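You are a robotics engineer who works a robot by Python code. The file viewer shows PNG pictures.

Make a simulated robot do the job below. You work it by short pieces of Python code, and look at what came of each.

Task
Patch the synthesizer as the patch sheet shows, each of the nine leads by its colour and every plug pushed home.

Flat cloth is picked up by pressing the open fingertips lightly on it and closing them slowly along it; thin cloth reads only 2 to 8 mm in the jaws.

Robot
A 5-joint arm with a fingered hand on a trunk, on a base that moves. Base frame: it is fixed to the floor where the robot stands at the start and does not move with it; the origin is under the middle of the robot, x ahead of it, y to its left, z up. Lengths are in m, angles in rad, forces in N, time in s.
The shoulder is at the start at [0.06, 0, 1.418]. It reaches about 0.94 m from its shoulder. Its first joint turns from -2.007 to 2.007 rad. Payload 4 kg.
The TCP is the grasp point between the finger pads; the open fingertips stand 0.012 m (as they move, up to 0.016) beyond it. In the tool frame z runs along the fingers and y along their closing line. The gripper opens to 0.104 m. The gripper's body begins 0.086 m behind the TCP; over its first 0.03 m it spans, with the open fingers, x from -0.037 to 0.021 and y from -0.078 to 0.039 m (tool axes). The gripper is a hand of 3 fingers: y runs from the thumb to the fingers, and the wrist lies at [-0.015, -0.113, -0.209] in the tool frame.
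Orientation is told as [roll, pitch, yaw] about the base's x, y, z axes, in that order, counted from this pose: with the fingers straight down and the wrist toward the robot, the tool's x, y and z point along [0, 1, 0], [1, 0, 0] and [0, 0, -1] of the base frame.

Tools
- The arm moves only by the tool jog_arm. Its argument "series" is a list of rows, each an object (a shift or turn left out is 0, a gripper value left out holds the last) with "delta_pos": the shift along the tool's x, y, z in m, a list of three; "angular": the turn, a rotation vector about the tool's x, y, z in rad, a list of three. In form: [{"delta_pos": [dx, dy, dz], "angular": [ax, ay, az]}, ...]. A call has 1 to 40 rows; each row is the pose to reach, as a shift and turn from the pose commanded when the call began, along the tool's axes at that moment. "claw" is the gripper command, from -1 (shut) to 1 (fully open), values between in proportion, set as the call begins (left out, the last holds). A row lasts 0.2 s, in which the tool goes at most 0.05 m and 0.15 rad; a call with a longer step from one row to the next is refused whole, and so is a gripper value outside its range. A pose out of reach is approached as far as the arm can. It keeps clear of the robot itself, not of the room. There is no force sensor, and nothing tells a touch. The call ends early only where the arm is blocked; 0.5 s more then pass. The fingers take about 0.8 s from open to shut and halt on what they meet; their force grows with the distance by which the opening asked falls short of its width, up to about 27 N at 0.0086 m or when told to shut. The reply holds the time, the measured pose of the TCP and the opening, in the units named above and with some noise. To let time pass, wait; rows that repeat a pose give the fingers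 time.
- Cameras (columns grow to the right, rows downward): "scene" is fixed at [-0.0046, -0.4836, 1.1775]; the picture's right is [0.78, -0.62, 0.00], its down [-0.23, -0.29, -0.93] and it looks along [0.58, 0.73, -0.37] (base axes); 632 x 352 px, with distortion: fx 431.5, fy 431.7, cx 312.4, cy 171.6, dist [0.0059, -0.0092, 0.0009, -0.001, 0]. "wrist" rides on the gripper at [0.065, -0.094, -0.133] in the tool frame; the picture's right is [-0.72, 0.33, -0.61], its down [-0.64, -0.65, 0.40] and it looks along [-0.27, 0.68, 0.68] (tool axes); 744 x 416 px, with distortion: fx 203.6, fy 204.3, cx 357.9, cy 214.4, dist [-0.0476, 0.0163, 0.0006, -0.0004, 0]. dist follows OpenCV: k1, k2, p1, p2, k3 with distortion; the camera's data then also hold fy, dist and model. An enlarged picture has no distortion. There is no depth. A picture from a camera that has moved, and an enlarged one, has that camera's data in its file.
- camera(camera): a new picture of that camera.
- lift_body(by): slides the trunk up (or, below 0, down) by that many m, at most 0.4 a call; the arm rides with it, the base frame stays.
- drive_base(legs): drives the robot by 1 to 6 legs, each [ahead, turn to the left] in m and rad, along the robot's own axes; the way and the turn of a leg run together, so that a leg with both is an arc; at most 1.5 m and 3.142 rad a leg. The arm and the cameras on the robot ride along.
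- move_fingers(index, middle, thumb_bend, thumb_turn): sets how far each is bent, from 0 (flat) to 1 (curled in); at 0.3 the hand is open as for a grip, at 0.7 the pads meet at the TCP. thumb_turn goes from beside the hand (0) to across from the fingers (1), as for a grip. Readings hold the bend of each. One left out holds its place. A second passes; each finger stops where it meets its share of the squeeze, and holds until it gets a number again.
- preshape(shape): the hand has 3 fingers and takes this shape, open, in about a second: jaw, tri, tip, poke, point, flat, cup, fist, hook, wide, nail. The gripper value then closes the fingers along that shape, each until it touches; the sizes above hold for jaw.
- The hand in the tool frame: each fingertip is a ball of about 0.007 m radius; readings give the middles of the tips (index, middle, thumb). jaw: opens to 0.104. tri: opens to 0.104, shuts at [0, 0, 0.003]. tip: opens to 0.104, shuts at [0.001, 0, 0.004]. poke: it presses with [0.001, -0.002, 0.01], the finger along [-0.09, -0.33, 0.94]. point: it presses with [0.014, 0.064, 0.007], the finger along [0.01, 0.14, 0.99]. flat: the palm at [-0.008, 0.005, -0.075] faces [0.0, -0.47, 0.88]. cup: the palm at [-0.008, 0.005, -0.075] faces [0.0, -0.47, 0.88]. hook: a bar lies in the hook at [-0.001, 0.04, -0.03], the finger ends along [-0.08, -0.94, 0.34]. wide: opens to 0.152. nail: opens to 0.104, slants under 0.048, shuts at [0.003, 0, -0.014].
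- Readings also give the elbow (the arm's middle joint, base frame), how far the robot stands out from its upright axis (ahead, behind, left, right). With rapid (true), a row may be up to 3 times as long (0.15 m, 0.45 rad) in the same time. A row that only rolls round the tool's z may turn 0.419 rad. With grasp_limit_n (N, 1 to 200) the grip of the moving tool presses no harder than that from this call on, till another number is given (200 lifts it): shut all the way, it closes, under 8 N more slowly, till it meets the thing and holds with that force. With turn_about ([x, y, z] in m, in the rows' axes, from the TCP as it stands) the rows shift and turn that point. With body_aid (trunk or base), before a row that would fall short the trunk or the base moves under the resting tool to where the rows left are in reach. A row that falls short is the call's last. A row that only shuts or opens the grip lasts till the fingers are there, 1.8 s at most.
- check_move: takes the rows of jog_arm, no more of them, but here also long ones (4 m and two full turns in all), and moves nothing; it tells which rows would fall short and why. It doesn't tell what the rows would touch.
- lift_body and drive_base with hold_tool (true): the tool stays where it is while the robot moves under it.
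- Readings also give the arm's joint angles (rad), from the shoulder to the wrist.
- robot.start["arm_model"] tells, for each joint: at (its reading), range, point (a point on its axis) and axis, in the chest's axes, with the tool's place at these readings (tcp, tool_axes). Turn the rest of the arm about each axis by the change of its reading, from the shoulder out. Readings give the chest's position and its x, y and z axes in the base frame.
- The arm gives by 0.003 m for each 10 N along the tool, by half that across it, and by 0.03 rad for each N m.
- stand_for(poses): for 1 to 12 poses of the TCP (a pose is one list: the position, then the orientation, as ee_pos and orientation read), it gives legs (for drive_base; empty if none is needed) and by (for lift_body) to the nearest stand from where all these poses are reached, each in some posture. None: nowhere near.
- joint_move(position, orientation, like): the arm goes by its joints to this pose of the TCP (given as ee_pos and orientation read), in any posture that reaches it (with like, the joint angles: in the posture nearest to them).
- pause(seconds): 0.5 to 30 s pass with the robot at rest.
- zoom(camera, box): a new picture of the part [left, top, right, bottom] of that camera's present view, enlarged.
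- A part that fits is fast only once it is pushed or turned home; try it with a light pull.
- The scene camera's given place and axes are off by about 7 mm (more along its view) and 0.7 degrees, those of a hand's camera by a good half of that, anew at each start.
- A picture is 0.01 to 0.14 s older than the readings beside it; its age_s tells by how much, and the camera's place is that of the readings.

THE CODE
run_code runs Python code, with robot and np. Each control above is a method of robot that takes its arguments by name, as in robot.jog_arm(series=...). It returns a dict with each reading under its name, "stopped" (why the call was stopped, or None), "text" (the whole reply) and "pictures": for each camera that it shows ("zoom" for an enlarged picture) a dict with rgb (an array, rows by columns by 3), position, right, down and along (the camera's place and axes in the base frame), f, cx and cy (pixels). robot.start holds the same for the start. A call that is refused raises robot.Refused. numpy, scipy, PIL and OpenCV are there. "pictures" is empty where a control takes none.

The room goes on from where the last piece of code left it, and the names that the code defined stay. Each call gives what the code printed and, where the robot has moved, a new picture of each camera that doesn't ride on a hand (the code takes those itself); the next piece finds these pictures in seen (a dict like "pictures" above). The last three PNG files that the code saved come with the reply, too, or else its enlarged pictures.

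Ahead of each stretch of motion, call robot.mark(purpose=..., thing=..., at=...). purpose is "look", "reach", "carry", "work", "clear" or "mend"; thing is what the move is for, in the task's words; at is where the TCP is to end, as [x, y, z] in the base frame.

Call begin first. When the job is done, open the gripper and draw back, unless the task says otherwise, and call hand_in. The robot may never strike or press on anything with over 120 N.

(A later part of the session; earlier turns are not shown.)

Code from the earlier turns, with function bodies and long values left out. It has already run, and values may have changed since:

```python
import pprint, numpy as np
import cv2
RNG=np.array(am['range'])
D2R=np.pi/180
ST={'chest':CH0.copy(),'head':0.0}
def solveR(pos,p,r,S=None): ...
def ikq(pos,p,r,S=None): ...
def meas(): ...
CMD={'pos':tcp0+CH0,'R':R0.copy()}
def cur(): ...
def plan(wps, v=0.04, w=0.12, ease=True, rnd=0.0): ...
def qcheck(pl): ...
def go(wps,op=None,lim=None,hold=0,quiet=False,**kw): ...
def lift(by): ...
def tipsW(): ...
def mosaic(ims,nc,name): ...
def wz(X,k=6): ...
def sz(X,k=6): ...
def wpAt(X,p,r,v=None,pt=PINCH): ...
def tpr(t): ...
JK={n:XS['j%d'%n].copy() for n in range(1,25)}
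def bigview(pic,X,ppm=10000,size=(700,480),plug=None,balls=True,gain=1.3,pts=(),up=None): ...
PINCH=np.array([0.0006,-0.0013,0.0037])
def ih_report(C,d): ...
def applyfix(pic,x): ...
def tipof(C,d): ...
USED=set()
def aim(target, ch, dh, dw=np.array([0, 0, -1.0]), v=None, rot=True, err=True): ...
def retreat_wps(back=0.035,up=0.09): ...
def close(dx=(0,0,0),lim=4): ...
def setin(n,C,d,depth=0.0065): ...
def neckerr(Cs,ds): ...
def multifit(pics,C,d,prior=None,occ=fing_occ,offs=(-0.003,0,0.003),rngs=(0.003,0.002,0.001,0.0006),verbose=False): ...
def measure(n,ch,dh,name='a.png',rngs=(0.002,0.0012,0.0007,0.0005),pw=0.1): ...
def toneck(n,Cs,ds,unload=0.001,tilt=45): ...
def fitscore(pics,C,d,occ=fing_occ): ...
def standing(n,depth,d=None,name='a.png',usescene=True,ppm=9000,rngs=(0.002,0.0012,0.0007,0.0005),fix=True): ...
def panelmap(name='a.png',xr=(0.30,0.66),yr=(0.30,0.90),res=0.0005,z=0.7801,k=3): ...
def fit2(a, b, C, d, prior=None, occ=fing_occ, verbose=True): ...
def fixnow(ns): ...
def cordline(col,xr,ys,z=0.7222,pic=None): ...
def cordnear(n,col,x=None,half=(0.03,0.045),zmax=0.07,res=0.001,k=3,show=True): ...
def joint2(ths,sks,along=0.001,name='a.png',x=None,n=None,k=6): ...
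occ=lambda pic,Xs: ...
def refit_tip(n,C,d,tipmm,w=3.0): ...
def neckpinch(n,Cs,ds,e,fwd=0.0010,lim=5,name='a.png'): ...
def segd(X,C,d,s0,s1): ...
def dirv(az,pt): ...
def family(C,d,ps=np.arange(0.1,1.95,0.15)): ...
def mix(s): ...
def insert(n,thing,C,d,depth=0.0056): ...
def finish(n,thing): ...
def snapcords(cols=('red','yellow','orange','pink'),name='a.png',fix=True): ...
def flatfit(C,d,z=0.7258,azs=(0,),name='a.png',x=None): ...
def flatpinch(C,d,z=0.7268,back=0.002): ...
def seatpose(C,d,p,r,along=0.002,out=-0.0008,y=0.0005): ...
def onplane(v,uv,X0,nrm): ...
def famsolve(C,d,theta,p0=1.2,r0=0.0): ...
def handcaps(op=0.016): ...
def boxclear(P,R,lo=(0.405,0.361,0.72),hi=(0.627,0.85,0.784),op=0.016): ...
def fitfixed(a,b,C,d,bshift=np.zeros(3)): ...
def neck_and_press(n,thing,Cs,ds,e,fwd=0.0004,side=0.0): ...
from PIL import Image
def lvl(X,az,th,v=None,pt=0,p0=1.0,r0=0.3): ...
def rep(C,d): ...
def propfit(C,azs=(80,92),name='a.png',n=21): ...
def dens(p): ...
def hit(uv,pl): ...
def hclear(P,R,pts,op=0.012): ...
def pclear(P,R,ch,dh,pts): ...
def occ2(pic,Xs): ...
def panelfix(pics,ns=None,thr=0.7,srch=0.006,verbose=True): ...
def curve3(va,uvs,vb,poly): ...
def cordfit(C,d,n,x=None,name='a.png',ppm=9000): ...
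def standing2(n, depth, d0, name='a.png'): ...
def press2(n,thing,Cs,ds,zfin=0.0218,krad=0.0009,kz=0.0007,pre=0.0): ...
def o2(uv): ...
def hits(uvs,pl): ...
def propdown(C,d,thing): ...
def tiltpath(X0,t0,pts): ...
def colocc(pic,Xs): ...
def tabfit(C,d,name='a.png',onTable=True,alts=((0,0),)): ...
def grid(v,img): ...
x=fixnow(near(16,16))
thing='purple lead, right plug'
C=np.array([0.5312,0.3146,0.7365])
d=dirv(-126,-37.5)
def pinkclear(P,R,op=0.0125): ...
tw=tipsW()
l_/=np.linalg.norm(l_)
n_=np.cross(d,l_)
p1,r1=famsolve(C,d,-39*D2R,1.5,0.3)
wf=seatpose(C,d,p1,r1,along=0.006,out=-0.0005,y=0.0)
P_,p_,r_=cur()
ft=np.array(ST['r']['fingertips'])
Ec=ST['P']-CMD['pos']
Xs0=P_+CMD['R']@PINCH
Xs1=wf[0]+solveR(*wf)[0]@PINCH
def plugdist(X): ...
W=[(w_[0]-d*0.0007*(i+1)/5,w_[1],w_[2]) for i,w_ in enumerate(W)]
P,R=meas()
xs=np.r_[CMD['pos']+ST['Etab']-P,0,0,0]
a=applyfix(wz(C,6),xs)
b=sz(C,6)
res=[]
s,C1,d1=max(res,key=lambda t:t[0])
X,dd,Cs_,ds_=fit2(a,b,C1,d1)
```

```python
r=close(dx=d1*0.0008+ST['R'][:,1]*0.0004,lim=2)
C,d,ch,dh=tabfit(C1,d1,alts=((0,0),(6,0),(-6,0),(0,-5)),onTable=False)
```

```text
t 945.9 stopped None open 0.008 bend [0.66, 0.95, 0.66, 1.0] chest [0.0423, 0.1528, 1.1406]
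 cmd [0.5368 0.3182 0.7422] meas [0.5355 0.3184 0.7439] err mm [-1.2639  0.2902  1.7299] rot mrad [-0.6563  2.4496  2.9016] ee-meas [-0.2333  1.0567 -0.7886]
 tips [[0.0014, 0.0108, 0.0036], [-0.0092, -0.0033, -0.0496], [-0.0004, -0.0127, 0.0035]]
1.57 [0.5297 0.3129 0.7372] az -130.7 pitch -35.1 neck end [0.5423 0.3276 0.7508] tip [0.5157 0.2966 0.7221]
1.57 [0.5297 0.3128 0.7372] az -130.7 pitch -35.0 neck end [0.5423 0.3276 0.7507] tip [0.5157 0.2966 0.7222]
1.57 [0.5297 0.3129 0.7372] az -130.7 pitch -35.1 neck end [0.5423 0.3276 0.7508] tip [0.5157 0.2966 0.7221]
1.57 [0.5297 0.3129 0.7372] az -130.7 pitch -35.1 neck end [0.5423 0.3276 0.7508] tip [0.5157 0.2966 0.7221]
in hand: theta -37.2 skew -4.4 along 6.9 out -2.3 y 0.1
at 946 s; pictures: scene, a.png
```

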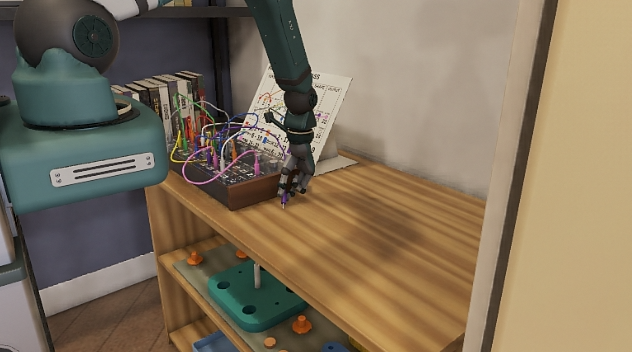

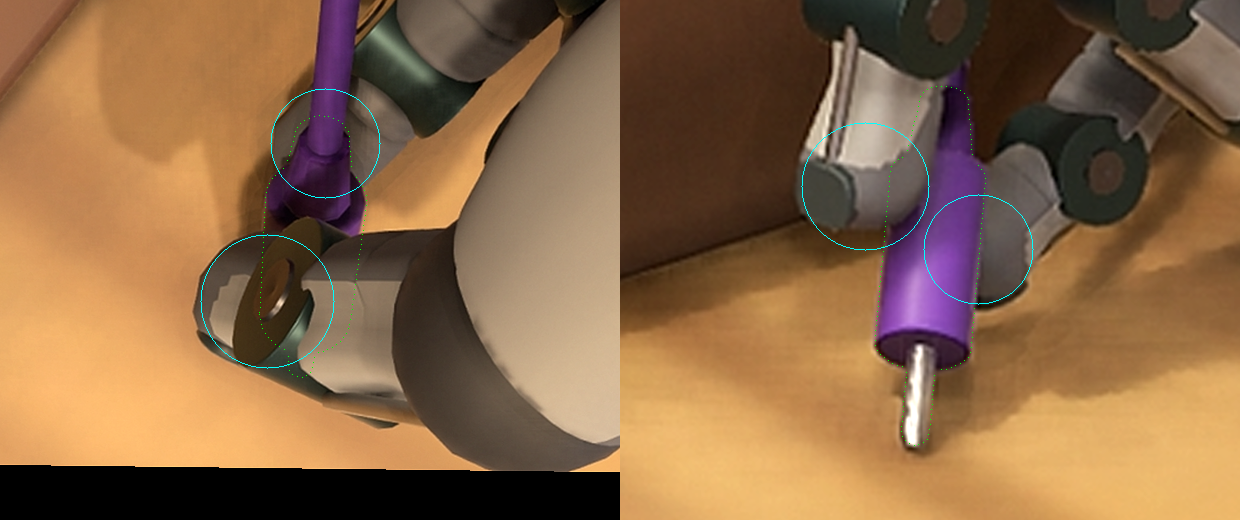

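```python
ch=ch+np.array([0,0,0])
P_,p_,r_=cur();pe,re=tpr(37*D2R)
th=tipof(ch,dh);T0=CMD['pos']+CMD['R']@th
W=[wpAt(T0+[0.002,0.003,0.015],*mix(0.02),0.012,pt=th),wpAt((0.522,0.305,0.785),*mix(0.35),0.03,pt=th),wpAt((0.525,0.345,0.84),*mix(0.7),0.035,pt=th),wpAt((0.524,0.405,0.855),*mix(0.95),0.03,pt=th),wpAt(JK[21]+[0.004,-0.002,0.062],*mix(1),0.02,pt=th),wpAt(JK[21]+[0,0,0.035],*mix(1),0.012,pt=th)]
pl=plan(W,w=0.1,rnd=0.8);print(len(pl),qcheck(pl),min(boxclear(a_[0],a_[1]).min() for a_ in pl))
robot.mark(purpose='carry',thing=thing+' to jack 21',at=[float(v) for v in JK[21]+[0,0,0.03]])
r=go(W,w=0.1,rnd=0.8,op=0,lim=5,hold=1)
ST['occcols']=('pink','orange','blue','white')
C,d,ch2,dh2=measure(21,ch,dh,rngs=(0.003,0.002,0.0012,0.0007,0.0005))
a,b=ST['ab'];mosaic([bigview(p,C,5000,(620,600),plug=(C,d),balls=False,pts=[JK[21]],up=[0,0,1]) for p in (a,b)],2,'b.png')
```

```text
17 [] 20.9
t 949.9 stopped None open 0.0092 bend [0.67, 0.99, 0.66, 1.0] chest [0.0423, 0.1527, 1.1406]
 cmd [0.5128 0.4363 0.8507] meas [0.5114 0.4354 0.8525] err mm [-1.3791 -0.8809  1.782 ] rot mrad [-0.2772 -1.3585 -1.4881] ee-meas [-1.2997  0.7796 -0.9609]
 tips [[0.0009, 0.01, 0.0044], [-0.008, -0.0033, -0.056], [0.0001, -0.0117, 0.0032]]
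panelfix [21, 18, 23, 24, 15] mm/mrad [ 1.4723 -0.6128 -2.2283  0.8998  0.7358 -0.0415] rms 0.019260834235716034
cands [(1.68, [2.0, 0.8, 34.8]), (1.68, [2.1, 0.9, 34.8]), (1.68, [1.9, 0.7, 35.1]), (1.68, [2.1, 1.0, 34.8]), (1.16, [-0.8, -4.0, 34.4])]
tip-jack mm [ 1.9836  0.8353 34.8418] d [-0.0241  0.0718 -0.9971] score 0.92 0.77 true-cmd [ 0.0932 -1.4937 -0.4462]
in hand: theta -33.2 skew -2.0 along 6.4 out -2.1 y 0.2
at 950 s; pictures: scene, a.png, b.png
```

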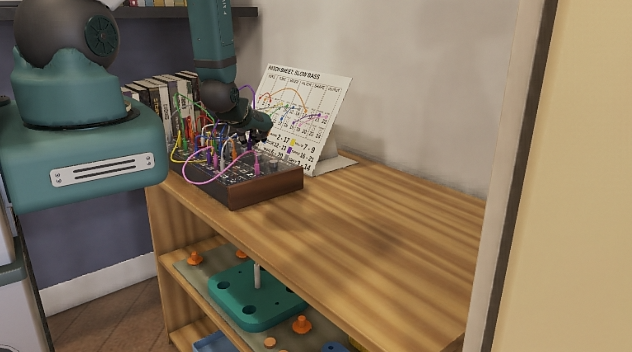

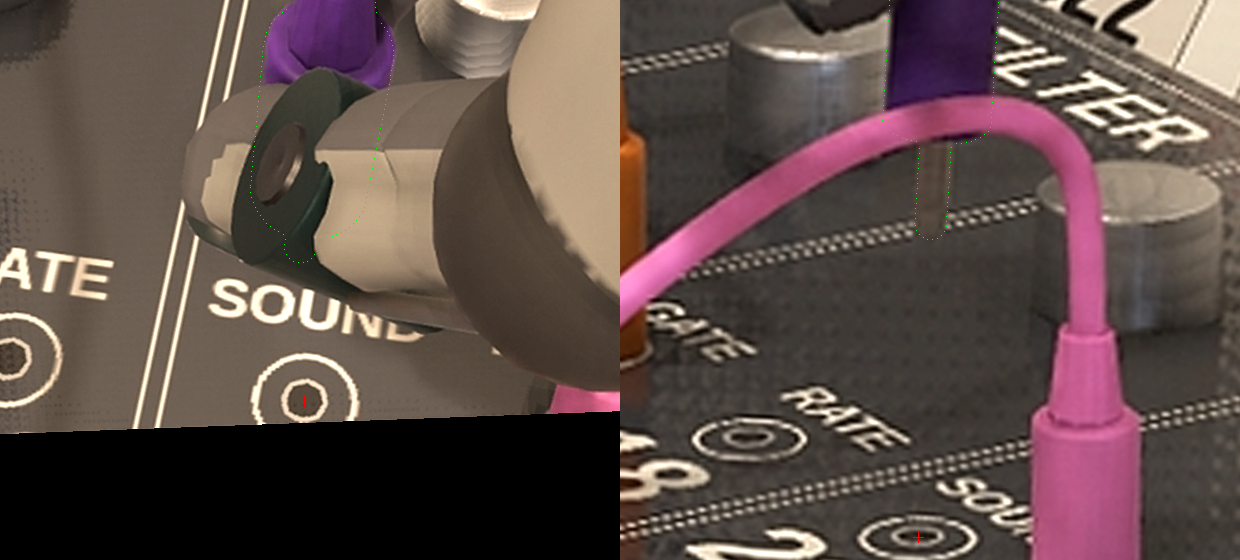

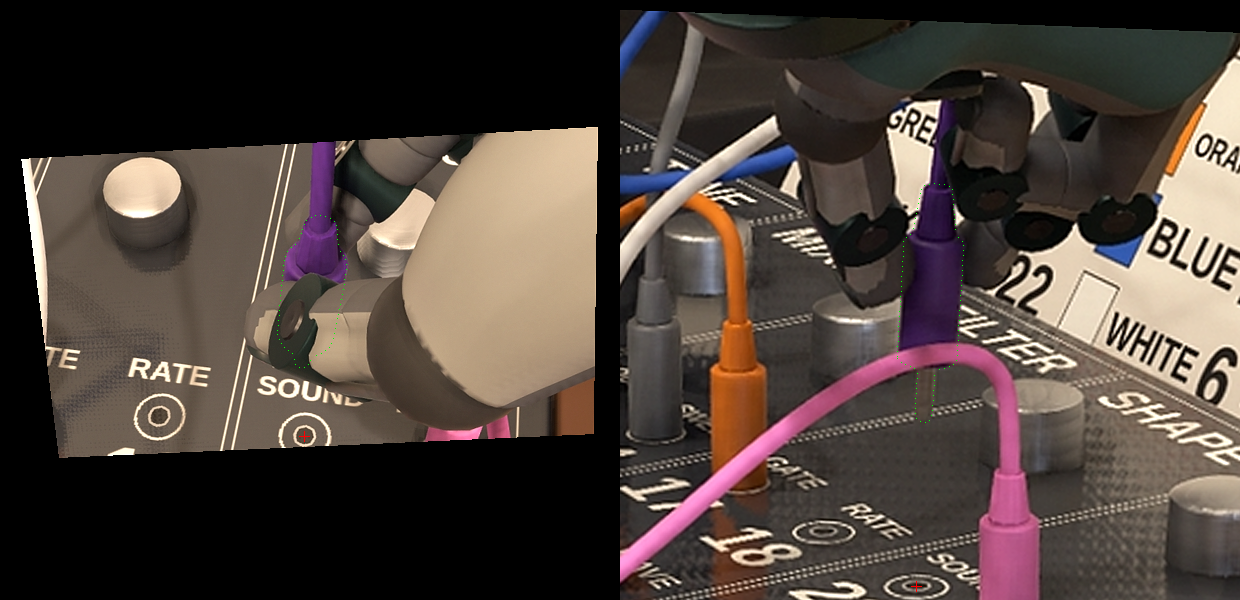

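```python
ch,dh=ch2,dh2
W=[aim(JK[21]+[0,0,0.018],ch,dh,v=0.012),aim(JK[21]+[0,0,0.0035],ch,dh,v=0.006)]
print(W[-1],pinkclear(W[-1][0]+[0,0,-0.009],solveR(*W[-1][:3])[0]))
r=go(W,w=0.08,hold=1,rnd=0.6)
C,d,ch,dh=measure(21,ch,dh)
```

```text
(array([0.51  , 0.4381, 0.8195]), np.float64(0.7051002383911238), np.float64(0.79952084550734), 0.006) [23.1 19.8 20.7 26.1 24.3 22.  32.1  9.9  7.9]
t 951.5 stopped None open 0.0092 bend [0.67, 0.99, 0.66, 1.0] chest [0.0423, 0.1528, 1.1406]
 cmd [0.51   0.4381 0.8195] meas [0.507  0.4376 0.8215] err mm [-2.9999 -0.4699  1.9671] rot mrad [ 2.6452  6.0262 -3.7391] ee-meas [ 0.824   1.9934 -0.8658]
 tips [[0.0009, 0.01, 0.0044], [-0.008, -0.0033, -0.056], [0.0001, -0.0117, 0.0032]]
panelfix [18, 23, 24, 15] mm/mrad [ 2.0536 -0.5919 -2.2467 -0.0272  0.1665  0.2422] rms 0.017958784432956874
cands [(1.6, [-1.7, 0.0, 4.5]), (1.6, [-1.7, 0.0, 4.5]), (1.6, [-1.7, 0.0, 4.5]), (1.59, [-1.7, 0.0, 4.5]), (1.51, [-2.1, 0.1, 4.5])]
tip-jack mm [-1.7307  0.0054  4.5088] d [-0.0149 -0.0041 -0.9999] score 0.86 0.74 true-cmd [-0.9463 -1.0618 -0.2796]
in hand: theta -33.5 skew -2.4 along 5.6 out -2.4 y 0.1
at 952 s; pictures: scene, a.png
```

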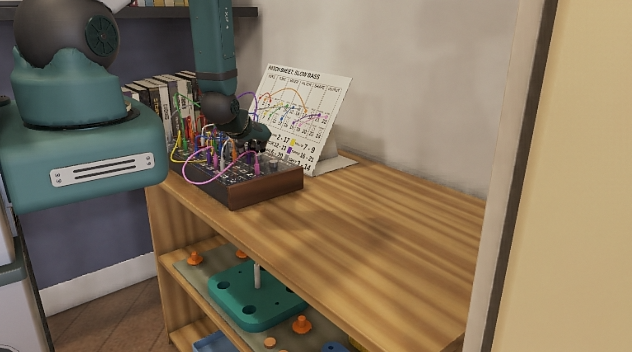

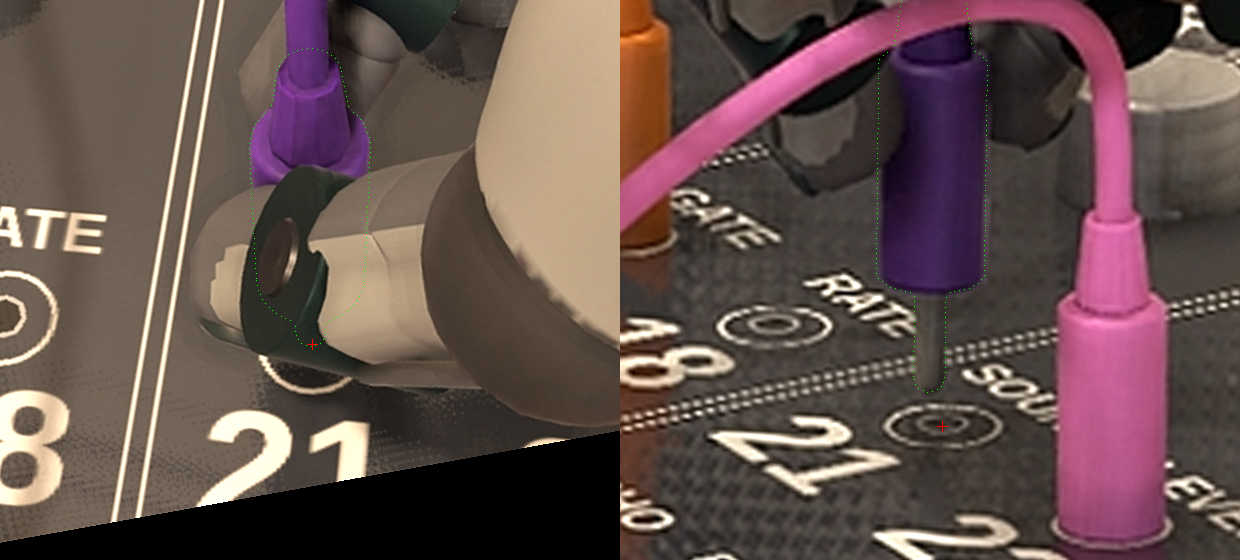

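```python
robot.mark(purpose='work',thing='%s pushed into jack 21'%thing,at=[float(v) for v in CMD['pos']+JK[21]-tipof(C,d)+[0,0,-0.0135]])
r=setin(21,C,d,0.0054)
Cs,ds=standing(21,0.0038,name='b.png');ih_report(Cs,ds)
```

```text
t 952.7 stopped None open 0.0092 bend [0.67, 0.99, 0.66, 1.0] chest [0.0422, 0.1527, 1.1407]
 cmd [0.5117 0.4381 0.8096] meas [0.5108 0.4379 0.8124] err mm [-0.8857 -0.13    2.8162] rot mrad [ 0.7386  4.4454 -2.6244] ee-meas [0.3792 0.9589 0.2938]
 tips [[0.0009, 0.01, 0.0044], [-0.008, -0.0033, -0.056], [0.0008, -0.0126, 0.0027]]
panelfix [18, 23, 24, 15] mm/mrad [ 0.6089 -0.8903 -1.6973  0.8041  0.6066 -0.4646] rms 0.015192777934753227
cands [(1.7, [-0.034, -0.009]), (1.7, [-0.032, -0.009]), (1.7, [-0.031, -0.009]), (1.7, [-0.032, -0.009]), (1.7, [-0.032, -0.009]), (1.7, [-0.032, -0.009]), (1.7, [-0.032, -0.009])]
gap mm 10.2 lean [-0.0344 -0.009  -0.9994] C-jack [ 0.9246  0.2597 22.8656]
in hand: theta -33.8 skew -3.6 along 5.0 out -2.3 y -0.0
at 953 s; pictures: scene, b.png
```

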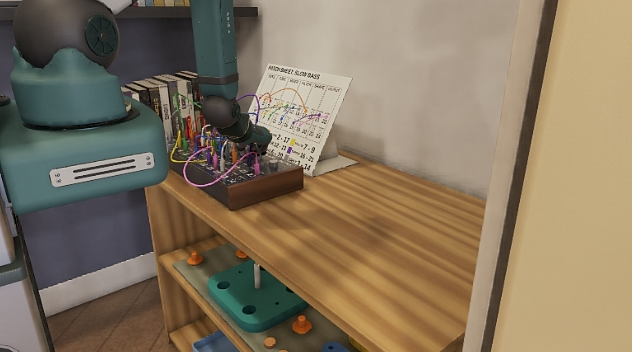

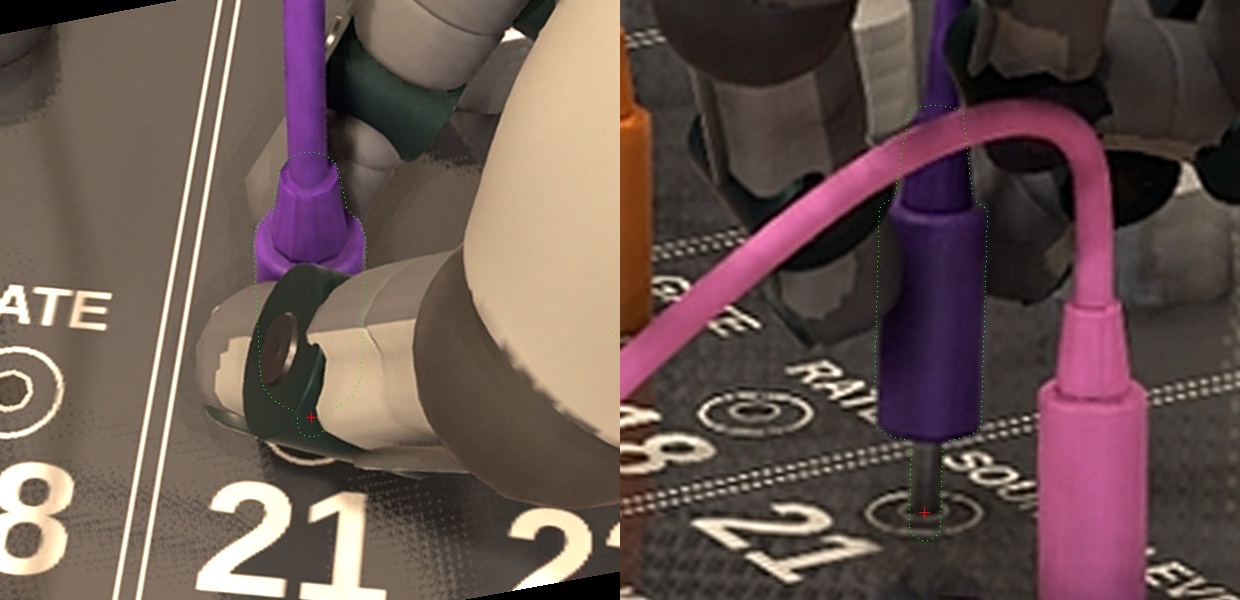

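```python
r=toneck(21,Cs,ds,tilt=38)
Cs,ds=standing(21,0.0038);e=neckerr(Cs,ds)
```

```text
panelfix [18, 23, 24, 15] mm/mrad [ 0.9538 -1.9029 -1.4153  0.9946  0.6104 -1.2068] rms 0.01624153256554445
cands [(1.57, [-0.073, 0.041]), (1.57, [-0.073, 0.041]), (1.18, [-0.202, -0.173]), (1.01, [-0.083, 0.027]), (0.83, [-0.043, 0.096]), (0.44, [-0.211, -0.527]), (0.32, [0.117, 0.095])]
gap mm 9.9 lean [-0.0733  0.0415 -0.9964] C-jack [ 1.9505 -0.9185 22.521 ]
neck err: fwd -1.8 side 2.1 up -0.8
at 954 s; pictures: scene, a.png
```

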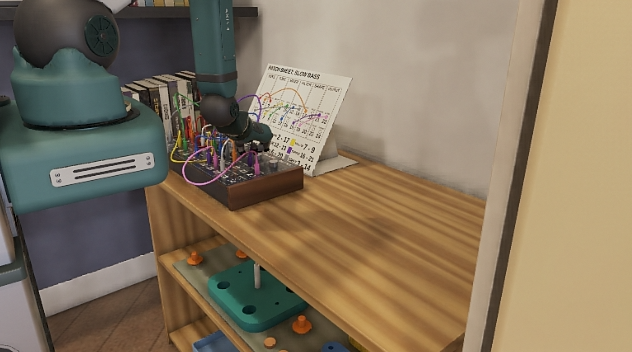

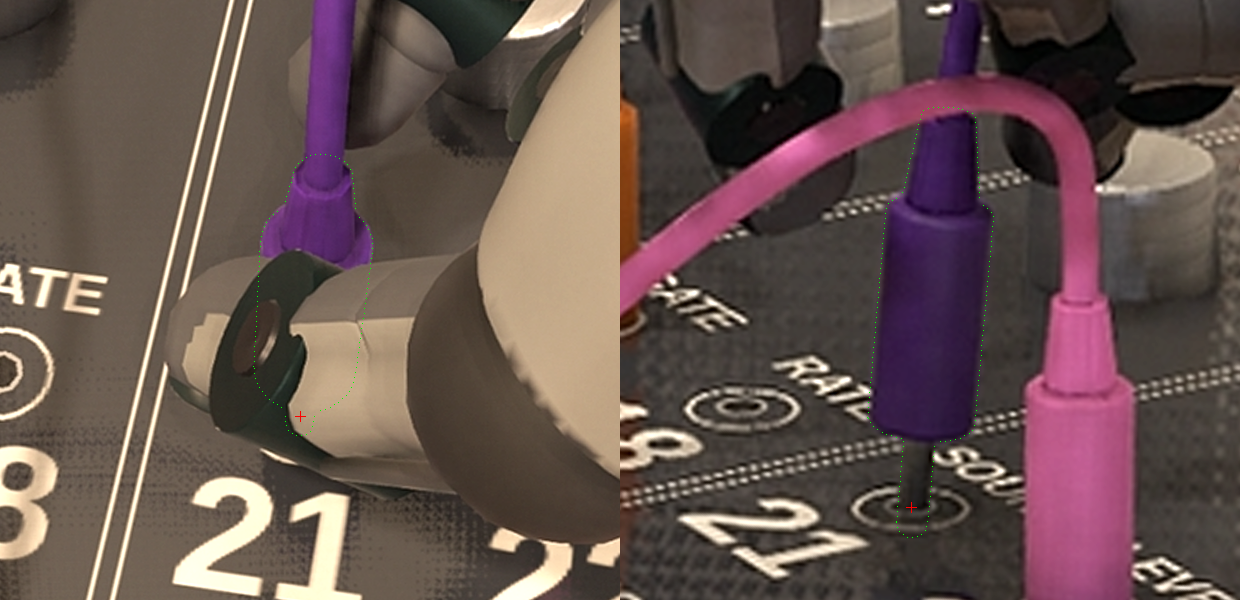

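```python
Cs,ds,e=neck_and_press(21,thing,Cs,ds,e+np.array([0,0,0.0005])-0.0010*ST['R'][:,1],fwd=0.0006,side=0.0)
```

```text
neck pinch 18.0 [[0.0016, 0.0075, 0.0056], [-0.0088, -0.0043, -0.051], [0.0006, -0.0105, 0.0025]]
panelfix [18, 23, 24, 15] mm/mrad [ 0.7003 -1.2999 -2.3505  0.2671  0.417  -0.5815] rms 0.012272165725205392
cands [(1.71, [-0.028, 0.017]), (1.71, [-0.028, 0.016]), (1.71, [-0.028, 0.016]), (1.71, [-0.028, 0.016]), (1.71, [-0.028, 0.016]), (1.71, [-0.028, 0.016]), (1.71, [-0.028, 0.016])]
gap mm 10.3 lean [-0.0276  0.0167 -0.9995] C-jack [ 0.9399 -0.4557 22.9436]
neck err: fwd 0.3 side -1.1 up 0.6
None [[0.0003, 0.0063, 0.0036], [-0.0077, -0.0034, -0.0597], [0.0026, -0.0097, 0.0031]]
pinch-jack [ 1.1327 -1.8157 28.747 ] true-cmd [ 0.6302 -1.7781  6.8084] chest tilt 0.0012 0.0005
deflection 6.9 pinch height 28.7
pinch-jack [ 0.5008 -3.1071 33.2599] true-cmd [ 0.0155 -3.0559  0.3836] chest tilt 0.0003 -0.0001
at 960 s; pictures: scene, b.png, a.png
```

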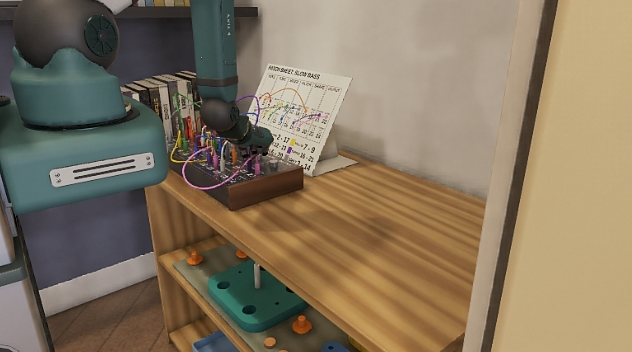

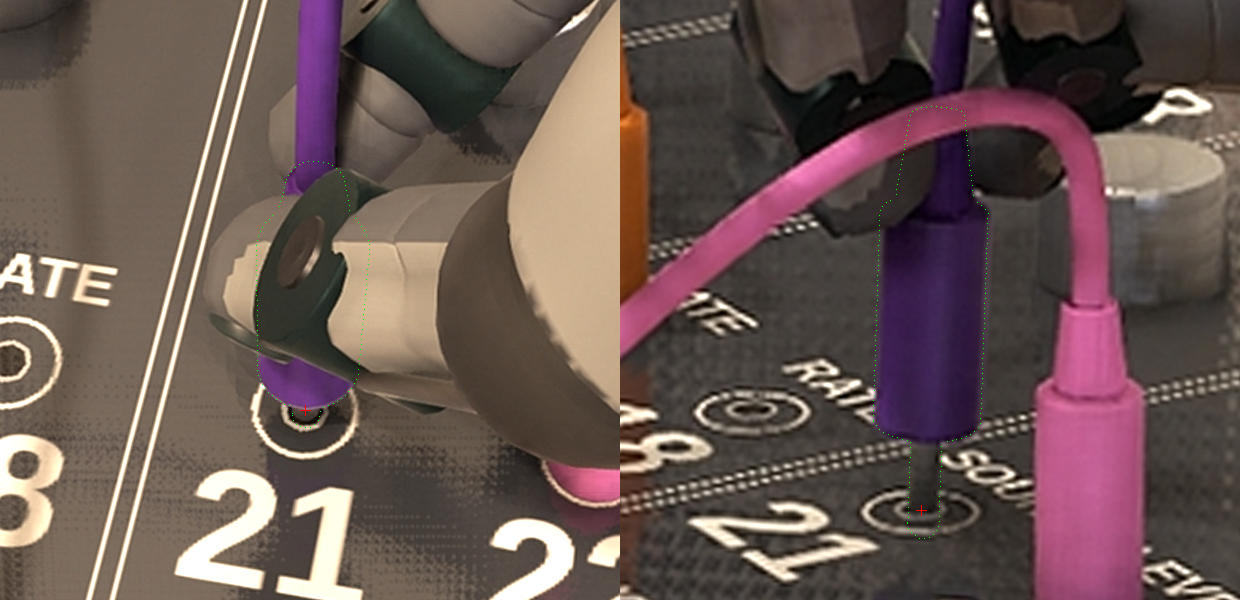

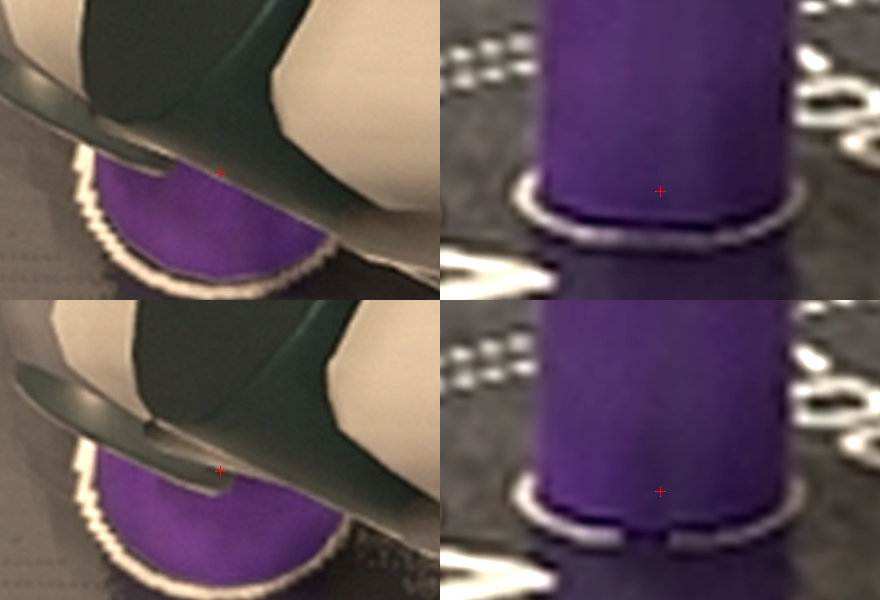

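```python
b3=sz(np.array([0.52,0.46,0.87]),3);w0=robot.camera(camera='wrist')['pictures']['wrist']['rgb']
mosaic([cv2.resize(b3['rgb'],(948,528),interpolation=cv2.INTER_CUBIC),cv2.resize(w0,(948,528),interpolation=cv2.INTER_CUBIC)],1,'a.png')
print(ST['r']['text'])
```

```text
t: 959.9
ee_pos: [0.5087, 0.4331, 0.8188]
orientation: [0.658, -0.002, -0.152]
opening: 0.0
shape: tip
bend: [0.66, 0.98, 0.69, 1.0]
fingertips: [[0.0015, 0.0067, 0.0044], [-0.0083, -0.0043, -0.0548], [-0.0003, -0.0107, 0.004]]
joint angles: [-0.574, 0.88, 0.0, 2.279, 0.0, -0.909, 0.909]
elbow: [0.3479, 0.2946, 1.328]
joints allow a turn about the tool's z of: [0.0, 0.0]
trunk travel left (down, up): [-0.654, 0.336]
robot x, y, heading: [0.0423, 0.1542, -0.044]
stands out: [0.49, 0.286, 0.326, 0.326]
chest position: [0.0432, 0.1533, 1.1408]
chest axes: [[0.9991, -0.0436, 0.0003], [0.0436, 0.9991, -0.0001], [-0.0003, 0.0001, 1.0]]
at 960 s; pictures: a.png
```

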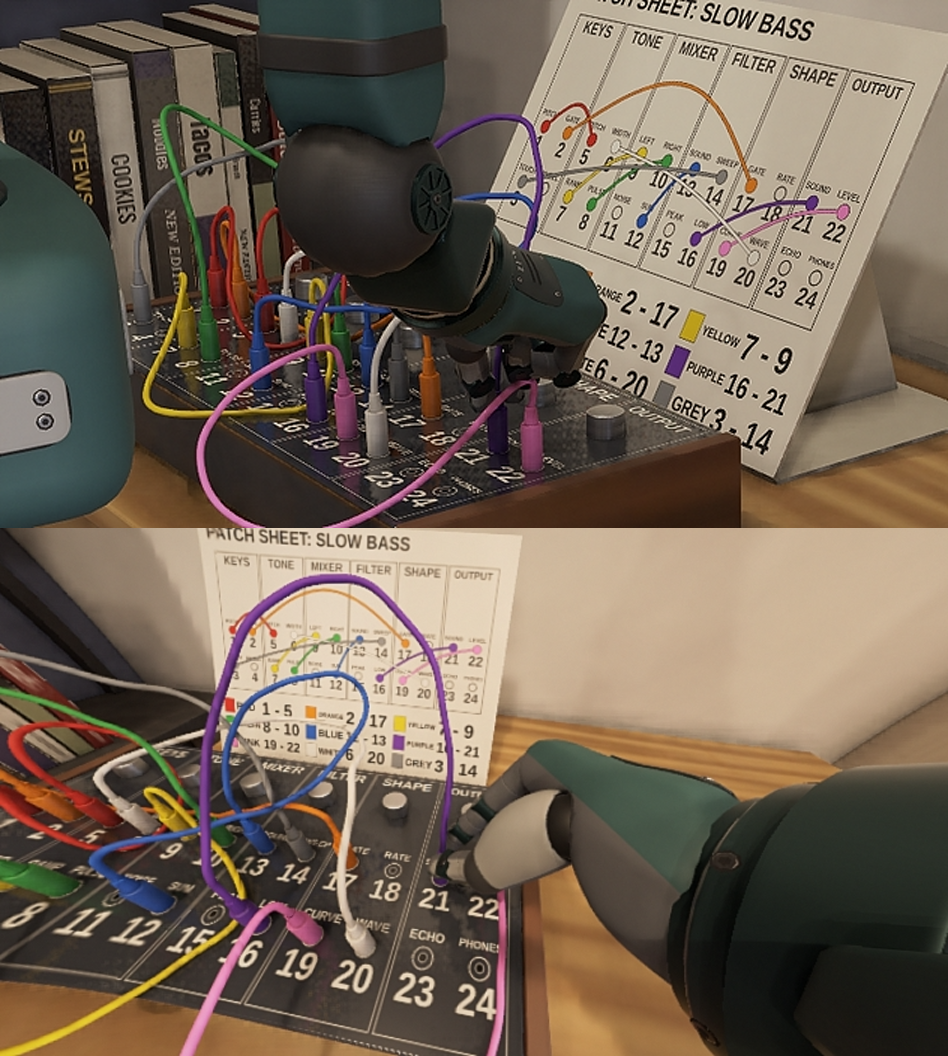

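```python
W=retreat_wps(0.028)[:2];P_,p_,r_=cur()
W+=[(np.array([0.485,0.385,0.90]),p_,r_,0.035),(np.array([0.46,0.345,0.96]),p_,r_,0.04)]
robot.mark(purpose='clear',thing=thing,at=[float(x) for x in W[-1][0]])
r=go(W,op=0.022,lim=4,rnd=0.6,hold=1)
PAIRS=dict(red=(1,5),orange=(2,17),yellow=(7,9),green=(8,10),blue=(12,13),purple=(16,21),pink=(19,22),white=(6,20),grey=(3,14))
order=[n for c in PAIRS for n in PAIRS[c]];col={n:c for c in PAIRS for n in PAIRS[c]}
def lab(im,t):
    im=np.ascontiguousarray(im);cv2.putText(im,t,(4,16),0,0.55,(255,255,0),2);return im
def fv(n,pic): return lab(bigview(pic,JK[n]+[0,0,0.006],9000,(210,250),balls=False,pts=[JK[n]],up=[0,0,1],gain=1.4),'%d %s'%(n,col[n]))
mosaic([fv(n,sz(JK[n])) for n in order],6,'a.png')
x=fixnow([m for m in JK if m not in USED])
mosaic([fv(n,applyfix(wz(JK[n],6),x)) for n in order],6,'b.png')
```

```text
Traceback (most recent call last):
  File "code434", line 4, in <module>
    r=go(W,op=0.022,lim=4,rnd=0.6,hold=1)
  File "code11", line 49, in go
    if bad: raise Exception('joint limits %s'%bad)
            ^^^^^^^^^^^^^^^^^^^^^^^^^^^^^^^^^^^^^^
Exception: joint limits [(6, 3, np.float64(2.591)), (7, 3, np.float64(2.662)), (8, 3, np.float64(2.688))]
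at 960 s; pictures: none, as the robot has not moved
```

```python
W=retreat_wps(0.028)[:2];P_,p_,r_=cur()
W+=[(np.array([0.497,0.392,0.885]),p_,r_,0.035)]
robot.mark(purpose='clear',thing=thing,at=[0.497,0.392,1.005])
r=go(W,op=0.022,lim=4,rnd=0.6)
r=lift(0.12);print(r['stopped'],r['ee_pos'])
PAIRS=dict(red=(1,5),orange=(2,17),yellow=(7,9),green=(8,10),blue=(12,13),purple=(16,21),pink=(19,22),white=(6,20),grey=(3,14))
order=[n for c in PAIRS for n in PAIRS[c]];col={n:c for c in PAIRS for n in PAIRS[c]}
def lab(im,t):
    im=np.ascontiguousarray(im);cv2.putText(im,t,(4,16),0,0.55,(255,255,0),2);return im
def fv(n,pic): return lab(bigview(pic,JK[n]+[0,0,0.006],9000,(210,250),balls=False,pts=[JK[n]],up=[0,0,1],gain=1.4),'%d %s'%(n,col[n]))
mosaic([fv(n,sz(JK[n])) for n in order],6,'a.png')
x=fixnow([m for m in JK if m not in USED])
mosaic([fv(n,applyfix(wz(JK[n],6),x)) for n in order],6,'b.png')
```

```text
t 961.5 stopped None open 0.0236 bend [0.61, 0.93, 0.61, 1.0] chest [0.0435, 0.1533, 1.1408]
 cmd [0.497 0.392 0.885] meas [0.4963 0.3917 0.889 ] err mm [-0.6772 -0.332   3.9814] rot mrad [ 1.6586  1.8556 -1.4622] ee-meas [-0.5228  1.332  -3.0814]
 tips [[0.0003, 0.0183, 0.0036], [-0.0088, -0.004, -0.0475], [-0.0003, -0.0187, 0.0033]]
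None [0.4958, 0.3918, 1.0081]
panelfix [11, 15, 18, 23, 24] mm/mrad [ 1.1612 -0.8082 -2.9853  0.0865  1.7466 -2.1323] rms 0.04333787110586638
at 964 s; pictures: scene, a.png, b.png
```

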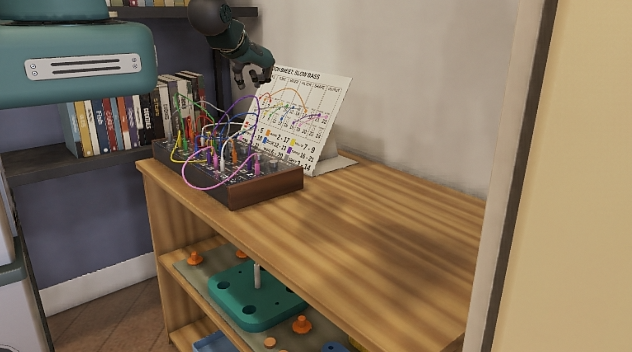

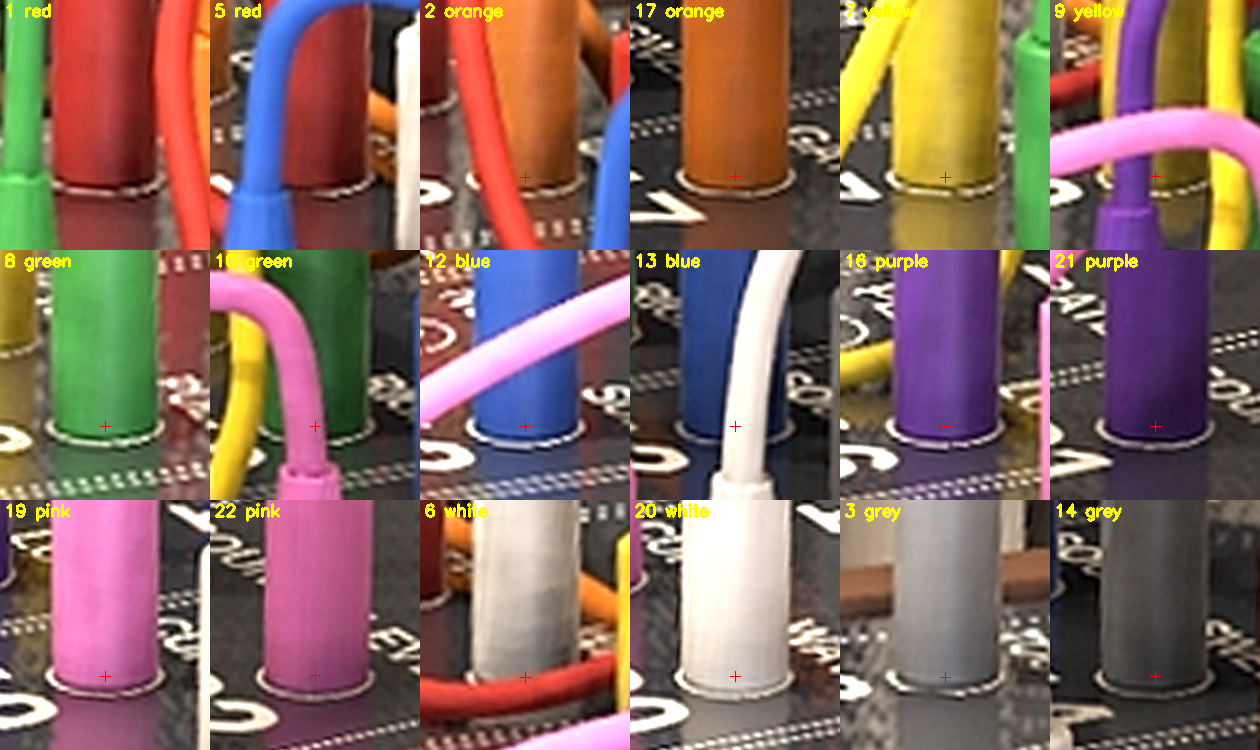

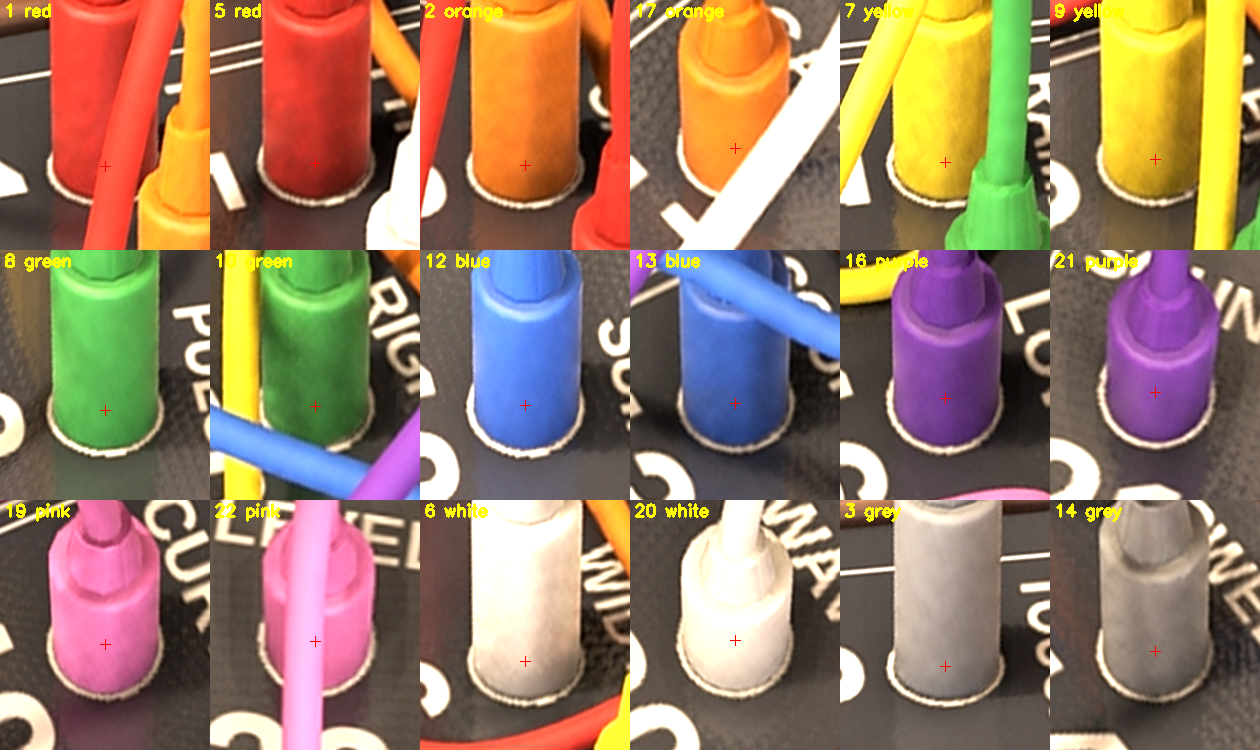

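```python
z1=wz(np.array([0.49,0.60,0.79]),2.2);z2=wz(np.array([0.70,0.52,0.86]),3)
Image.fromarray(cv2.resize(z1['rgb'],(1302,728),interpolation=cv2.INTER_CUBIC)).save('a.png')
z3=sz(np.array([0.72,0.53,0.86]),3.5);z4=sz(np.array([0.50,0.56,0.84]),2.8)
mosaic([cv2.resize(z['rgb'],(1106,616),interpolation=cv2.INTER_CUBIC) for z in (z3,z4)],1,'b.png')
panelmap('c.png',xr=(0.38,0.66),yr=(0.33,0.89),res=0.0004)
```

```text
at 964 s; pictures: a.png, b.png, c.png
```

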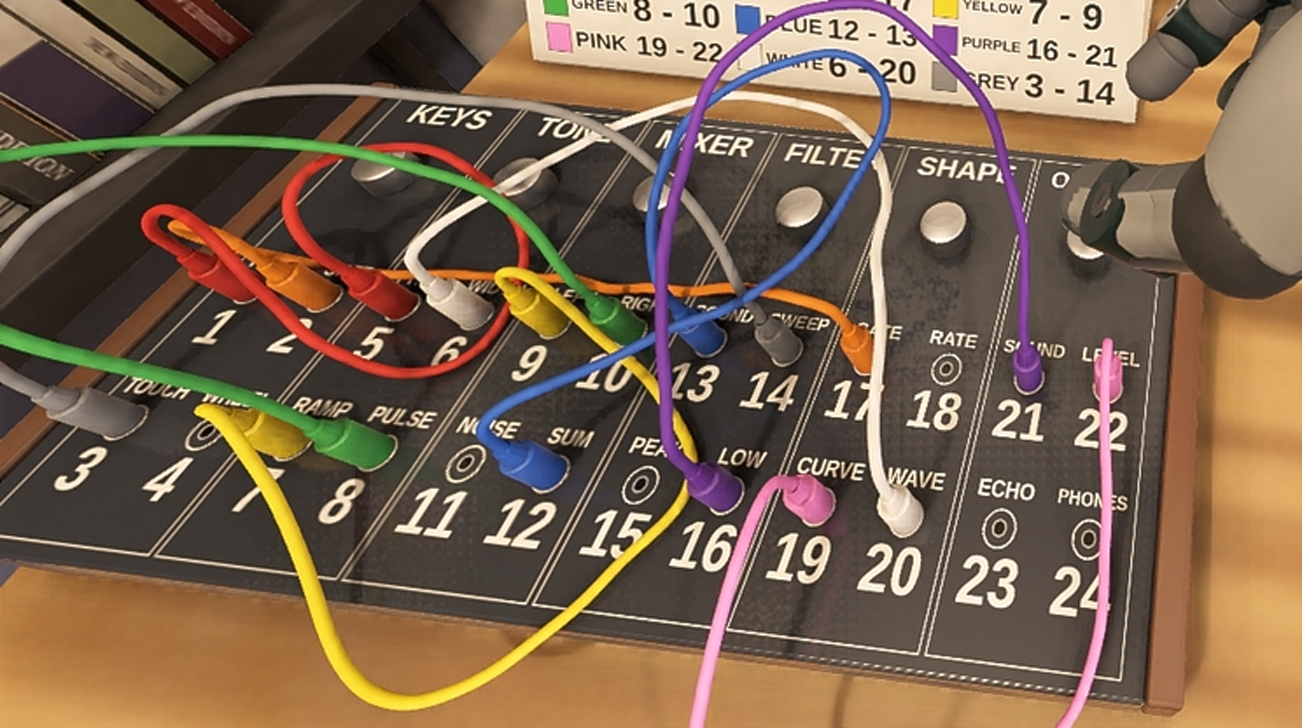

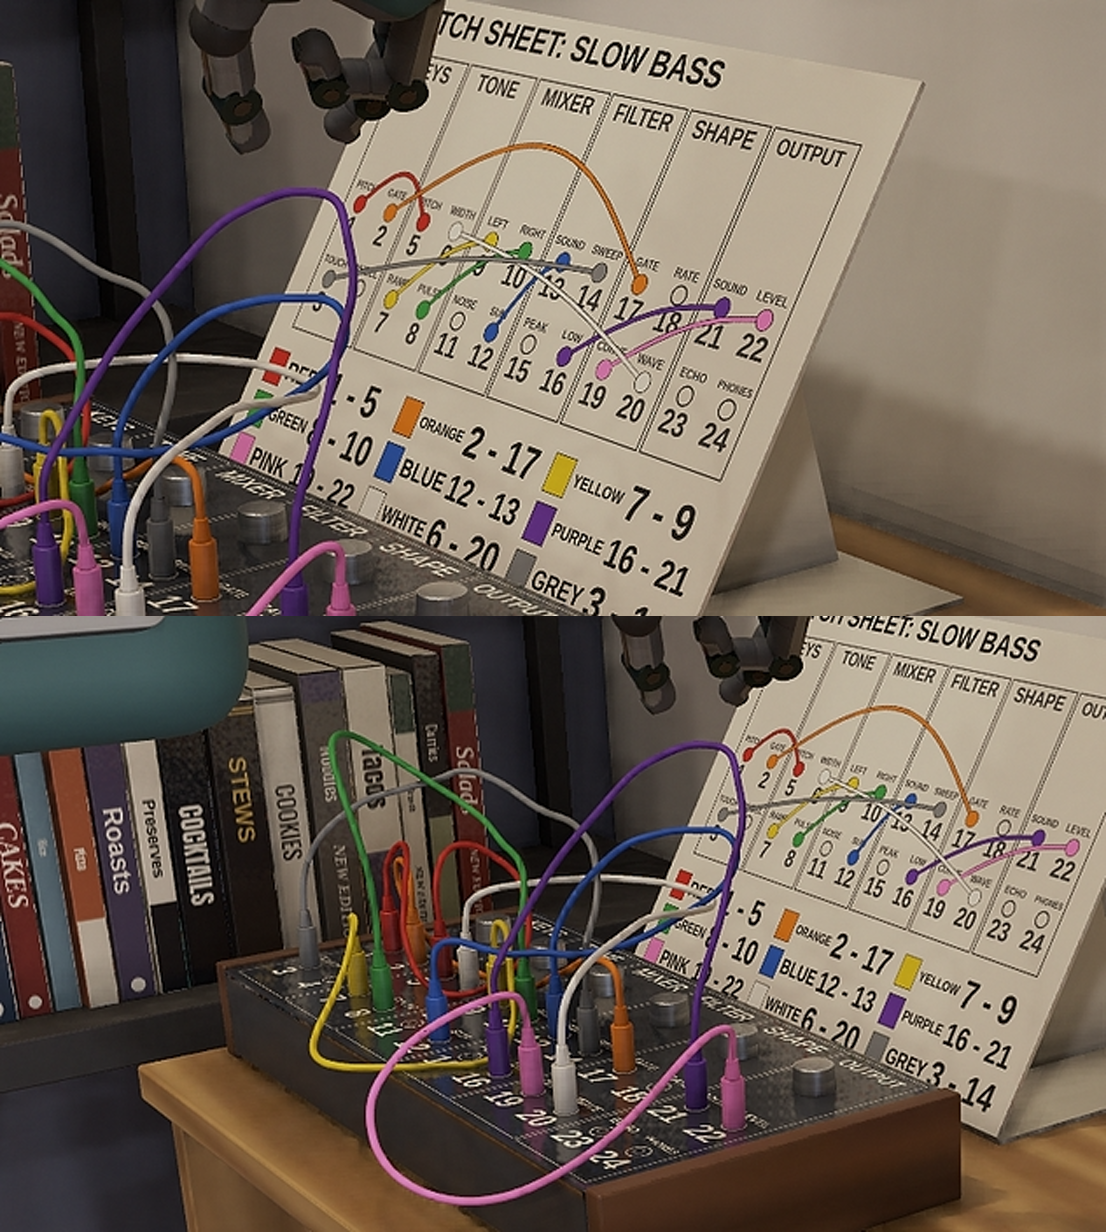

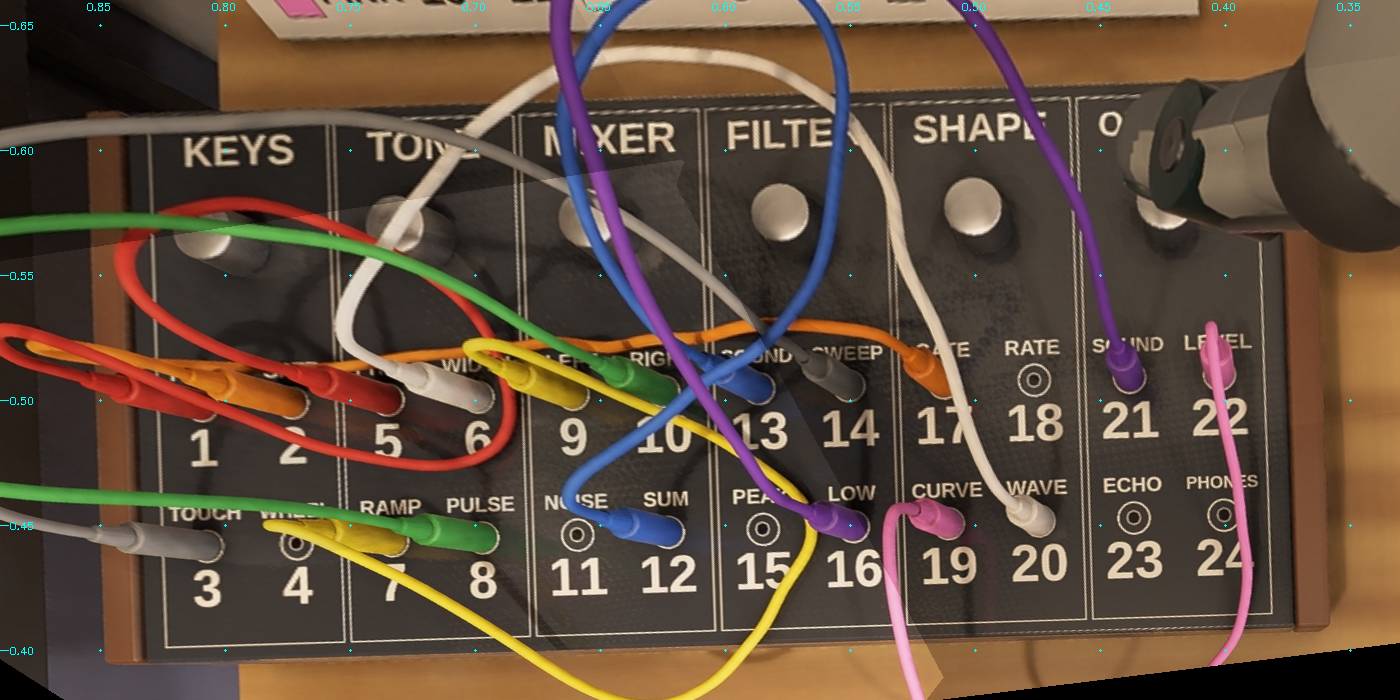

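```python
P_,p_,r_=cur()
W=[(np.array([0.505,0.29,1.015]),)+tuple(tpr(25*D2R))]
robot.mark(purpose='clear',thing='synthesizer',at=[float(x) for x in W[-1][0]])
r=go(W,op=0.104,v=0.03,rnd=0.6)
mosaic([fv(n,sz(JK[n])) for n in order],6,'a.png')
```

```text
t 965.0 stopped None open 0.1003 bend [0.31, 0.93, 0.33, 0.97] chest [0.0429, 0.1537, 1.2598]
 cmd [0.505 0.29  1.015] meas [0.5036 0.2897 1.0167] err mm [-1.357  -0.3115  1.7434] rot mrad [ 2.1065  1.4229 -2.7517] ee-meas [0.357  0.5115 0.1566]
 tips [[0.0004, 0.0557, 0.0023], [-0.0088, -0.004, -0.0475], [-0.0003, -0.0579, 0.0028]]
at 965 s; pictures: scene, a.png
```

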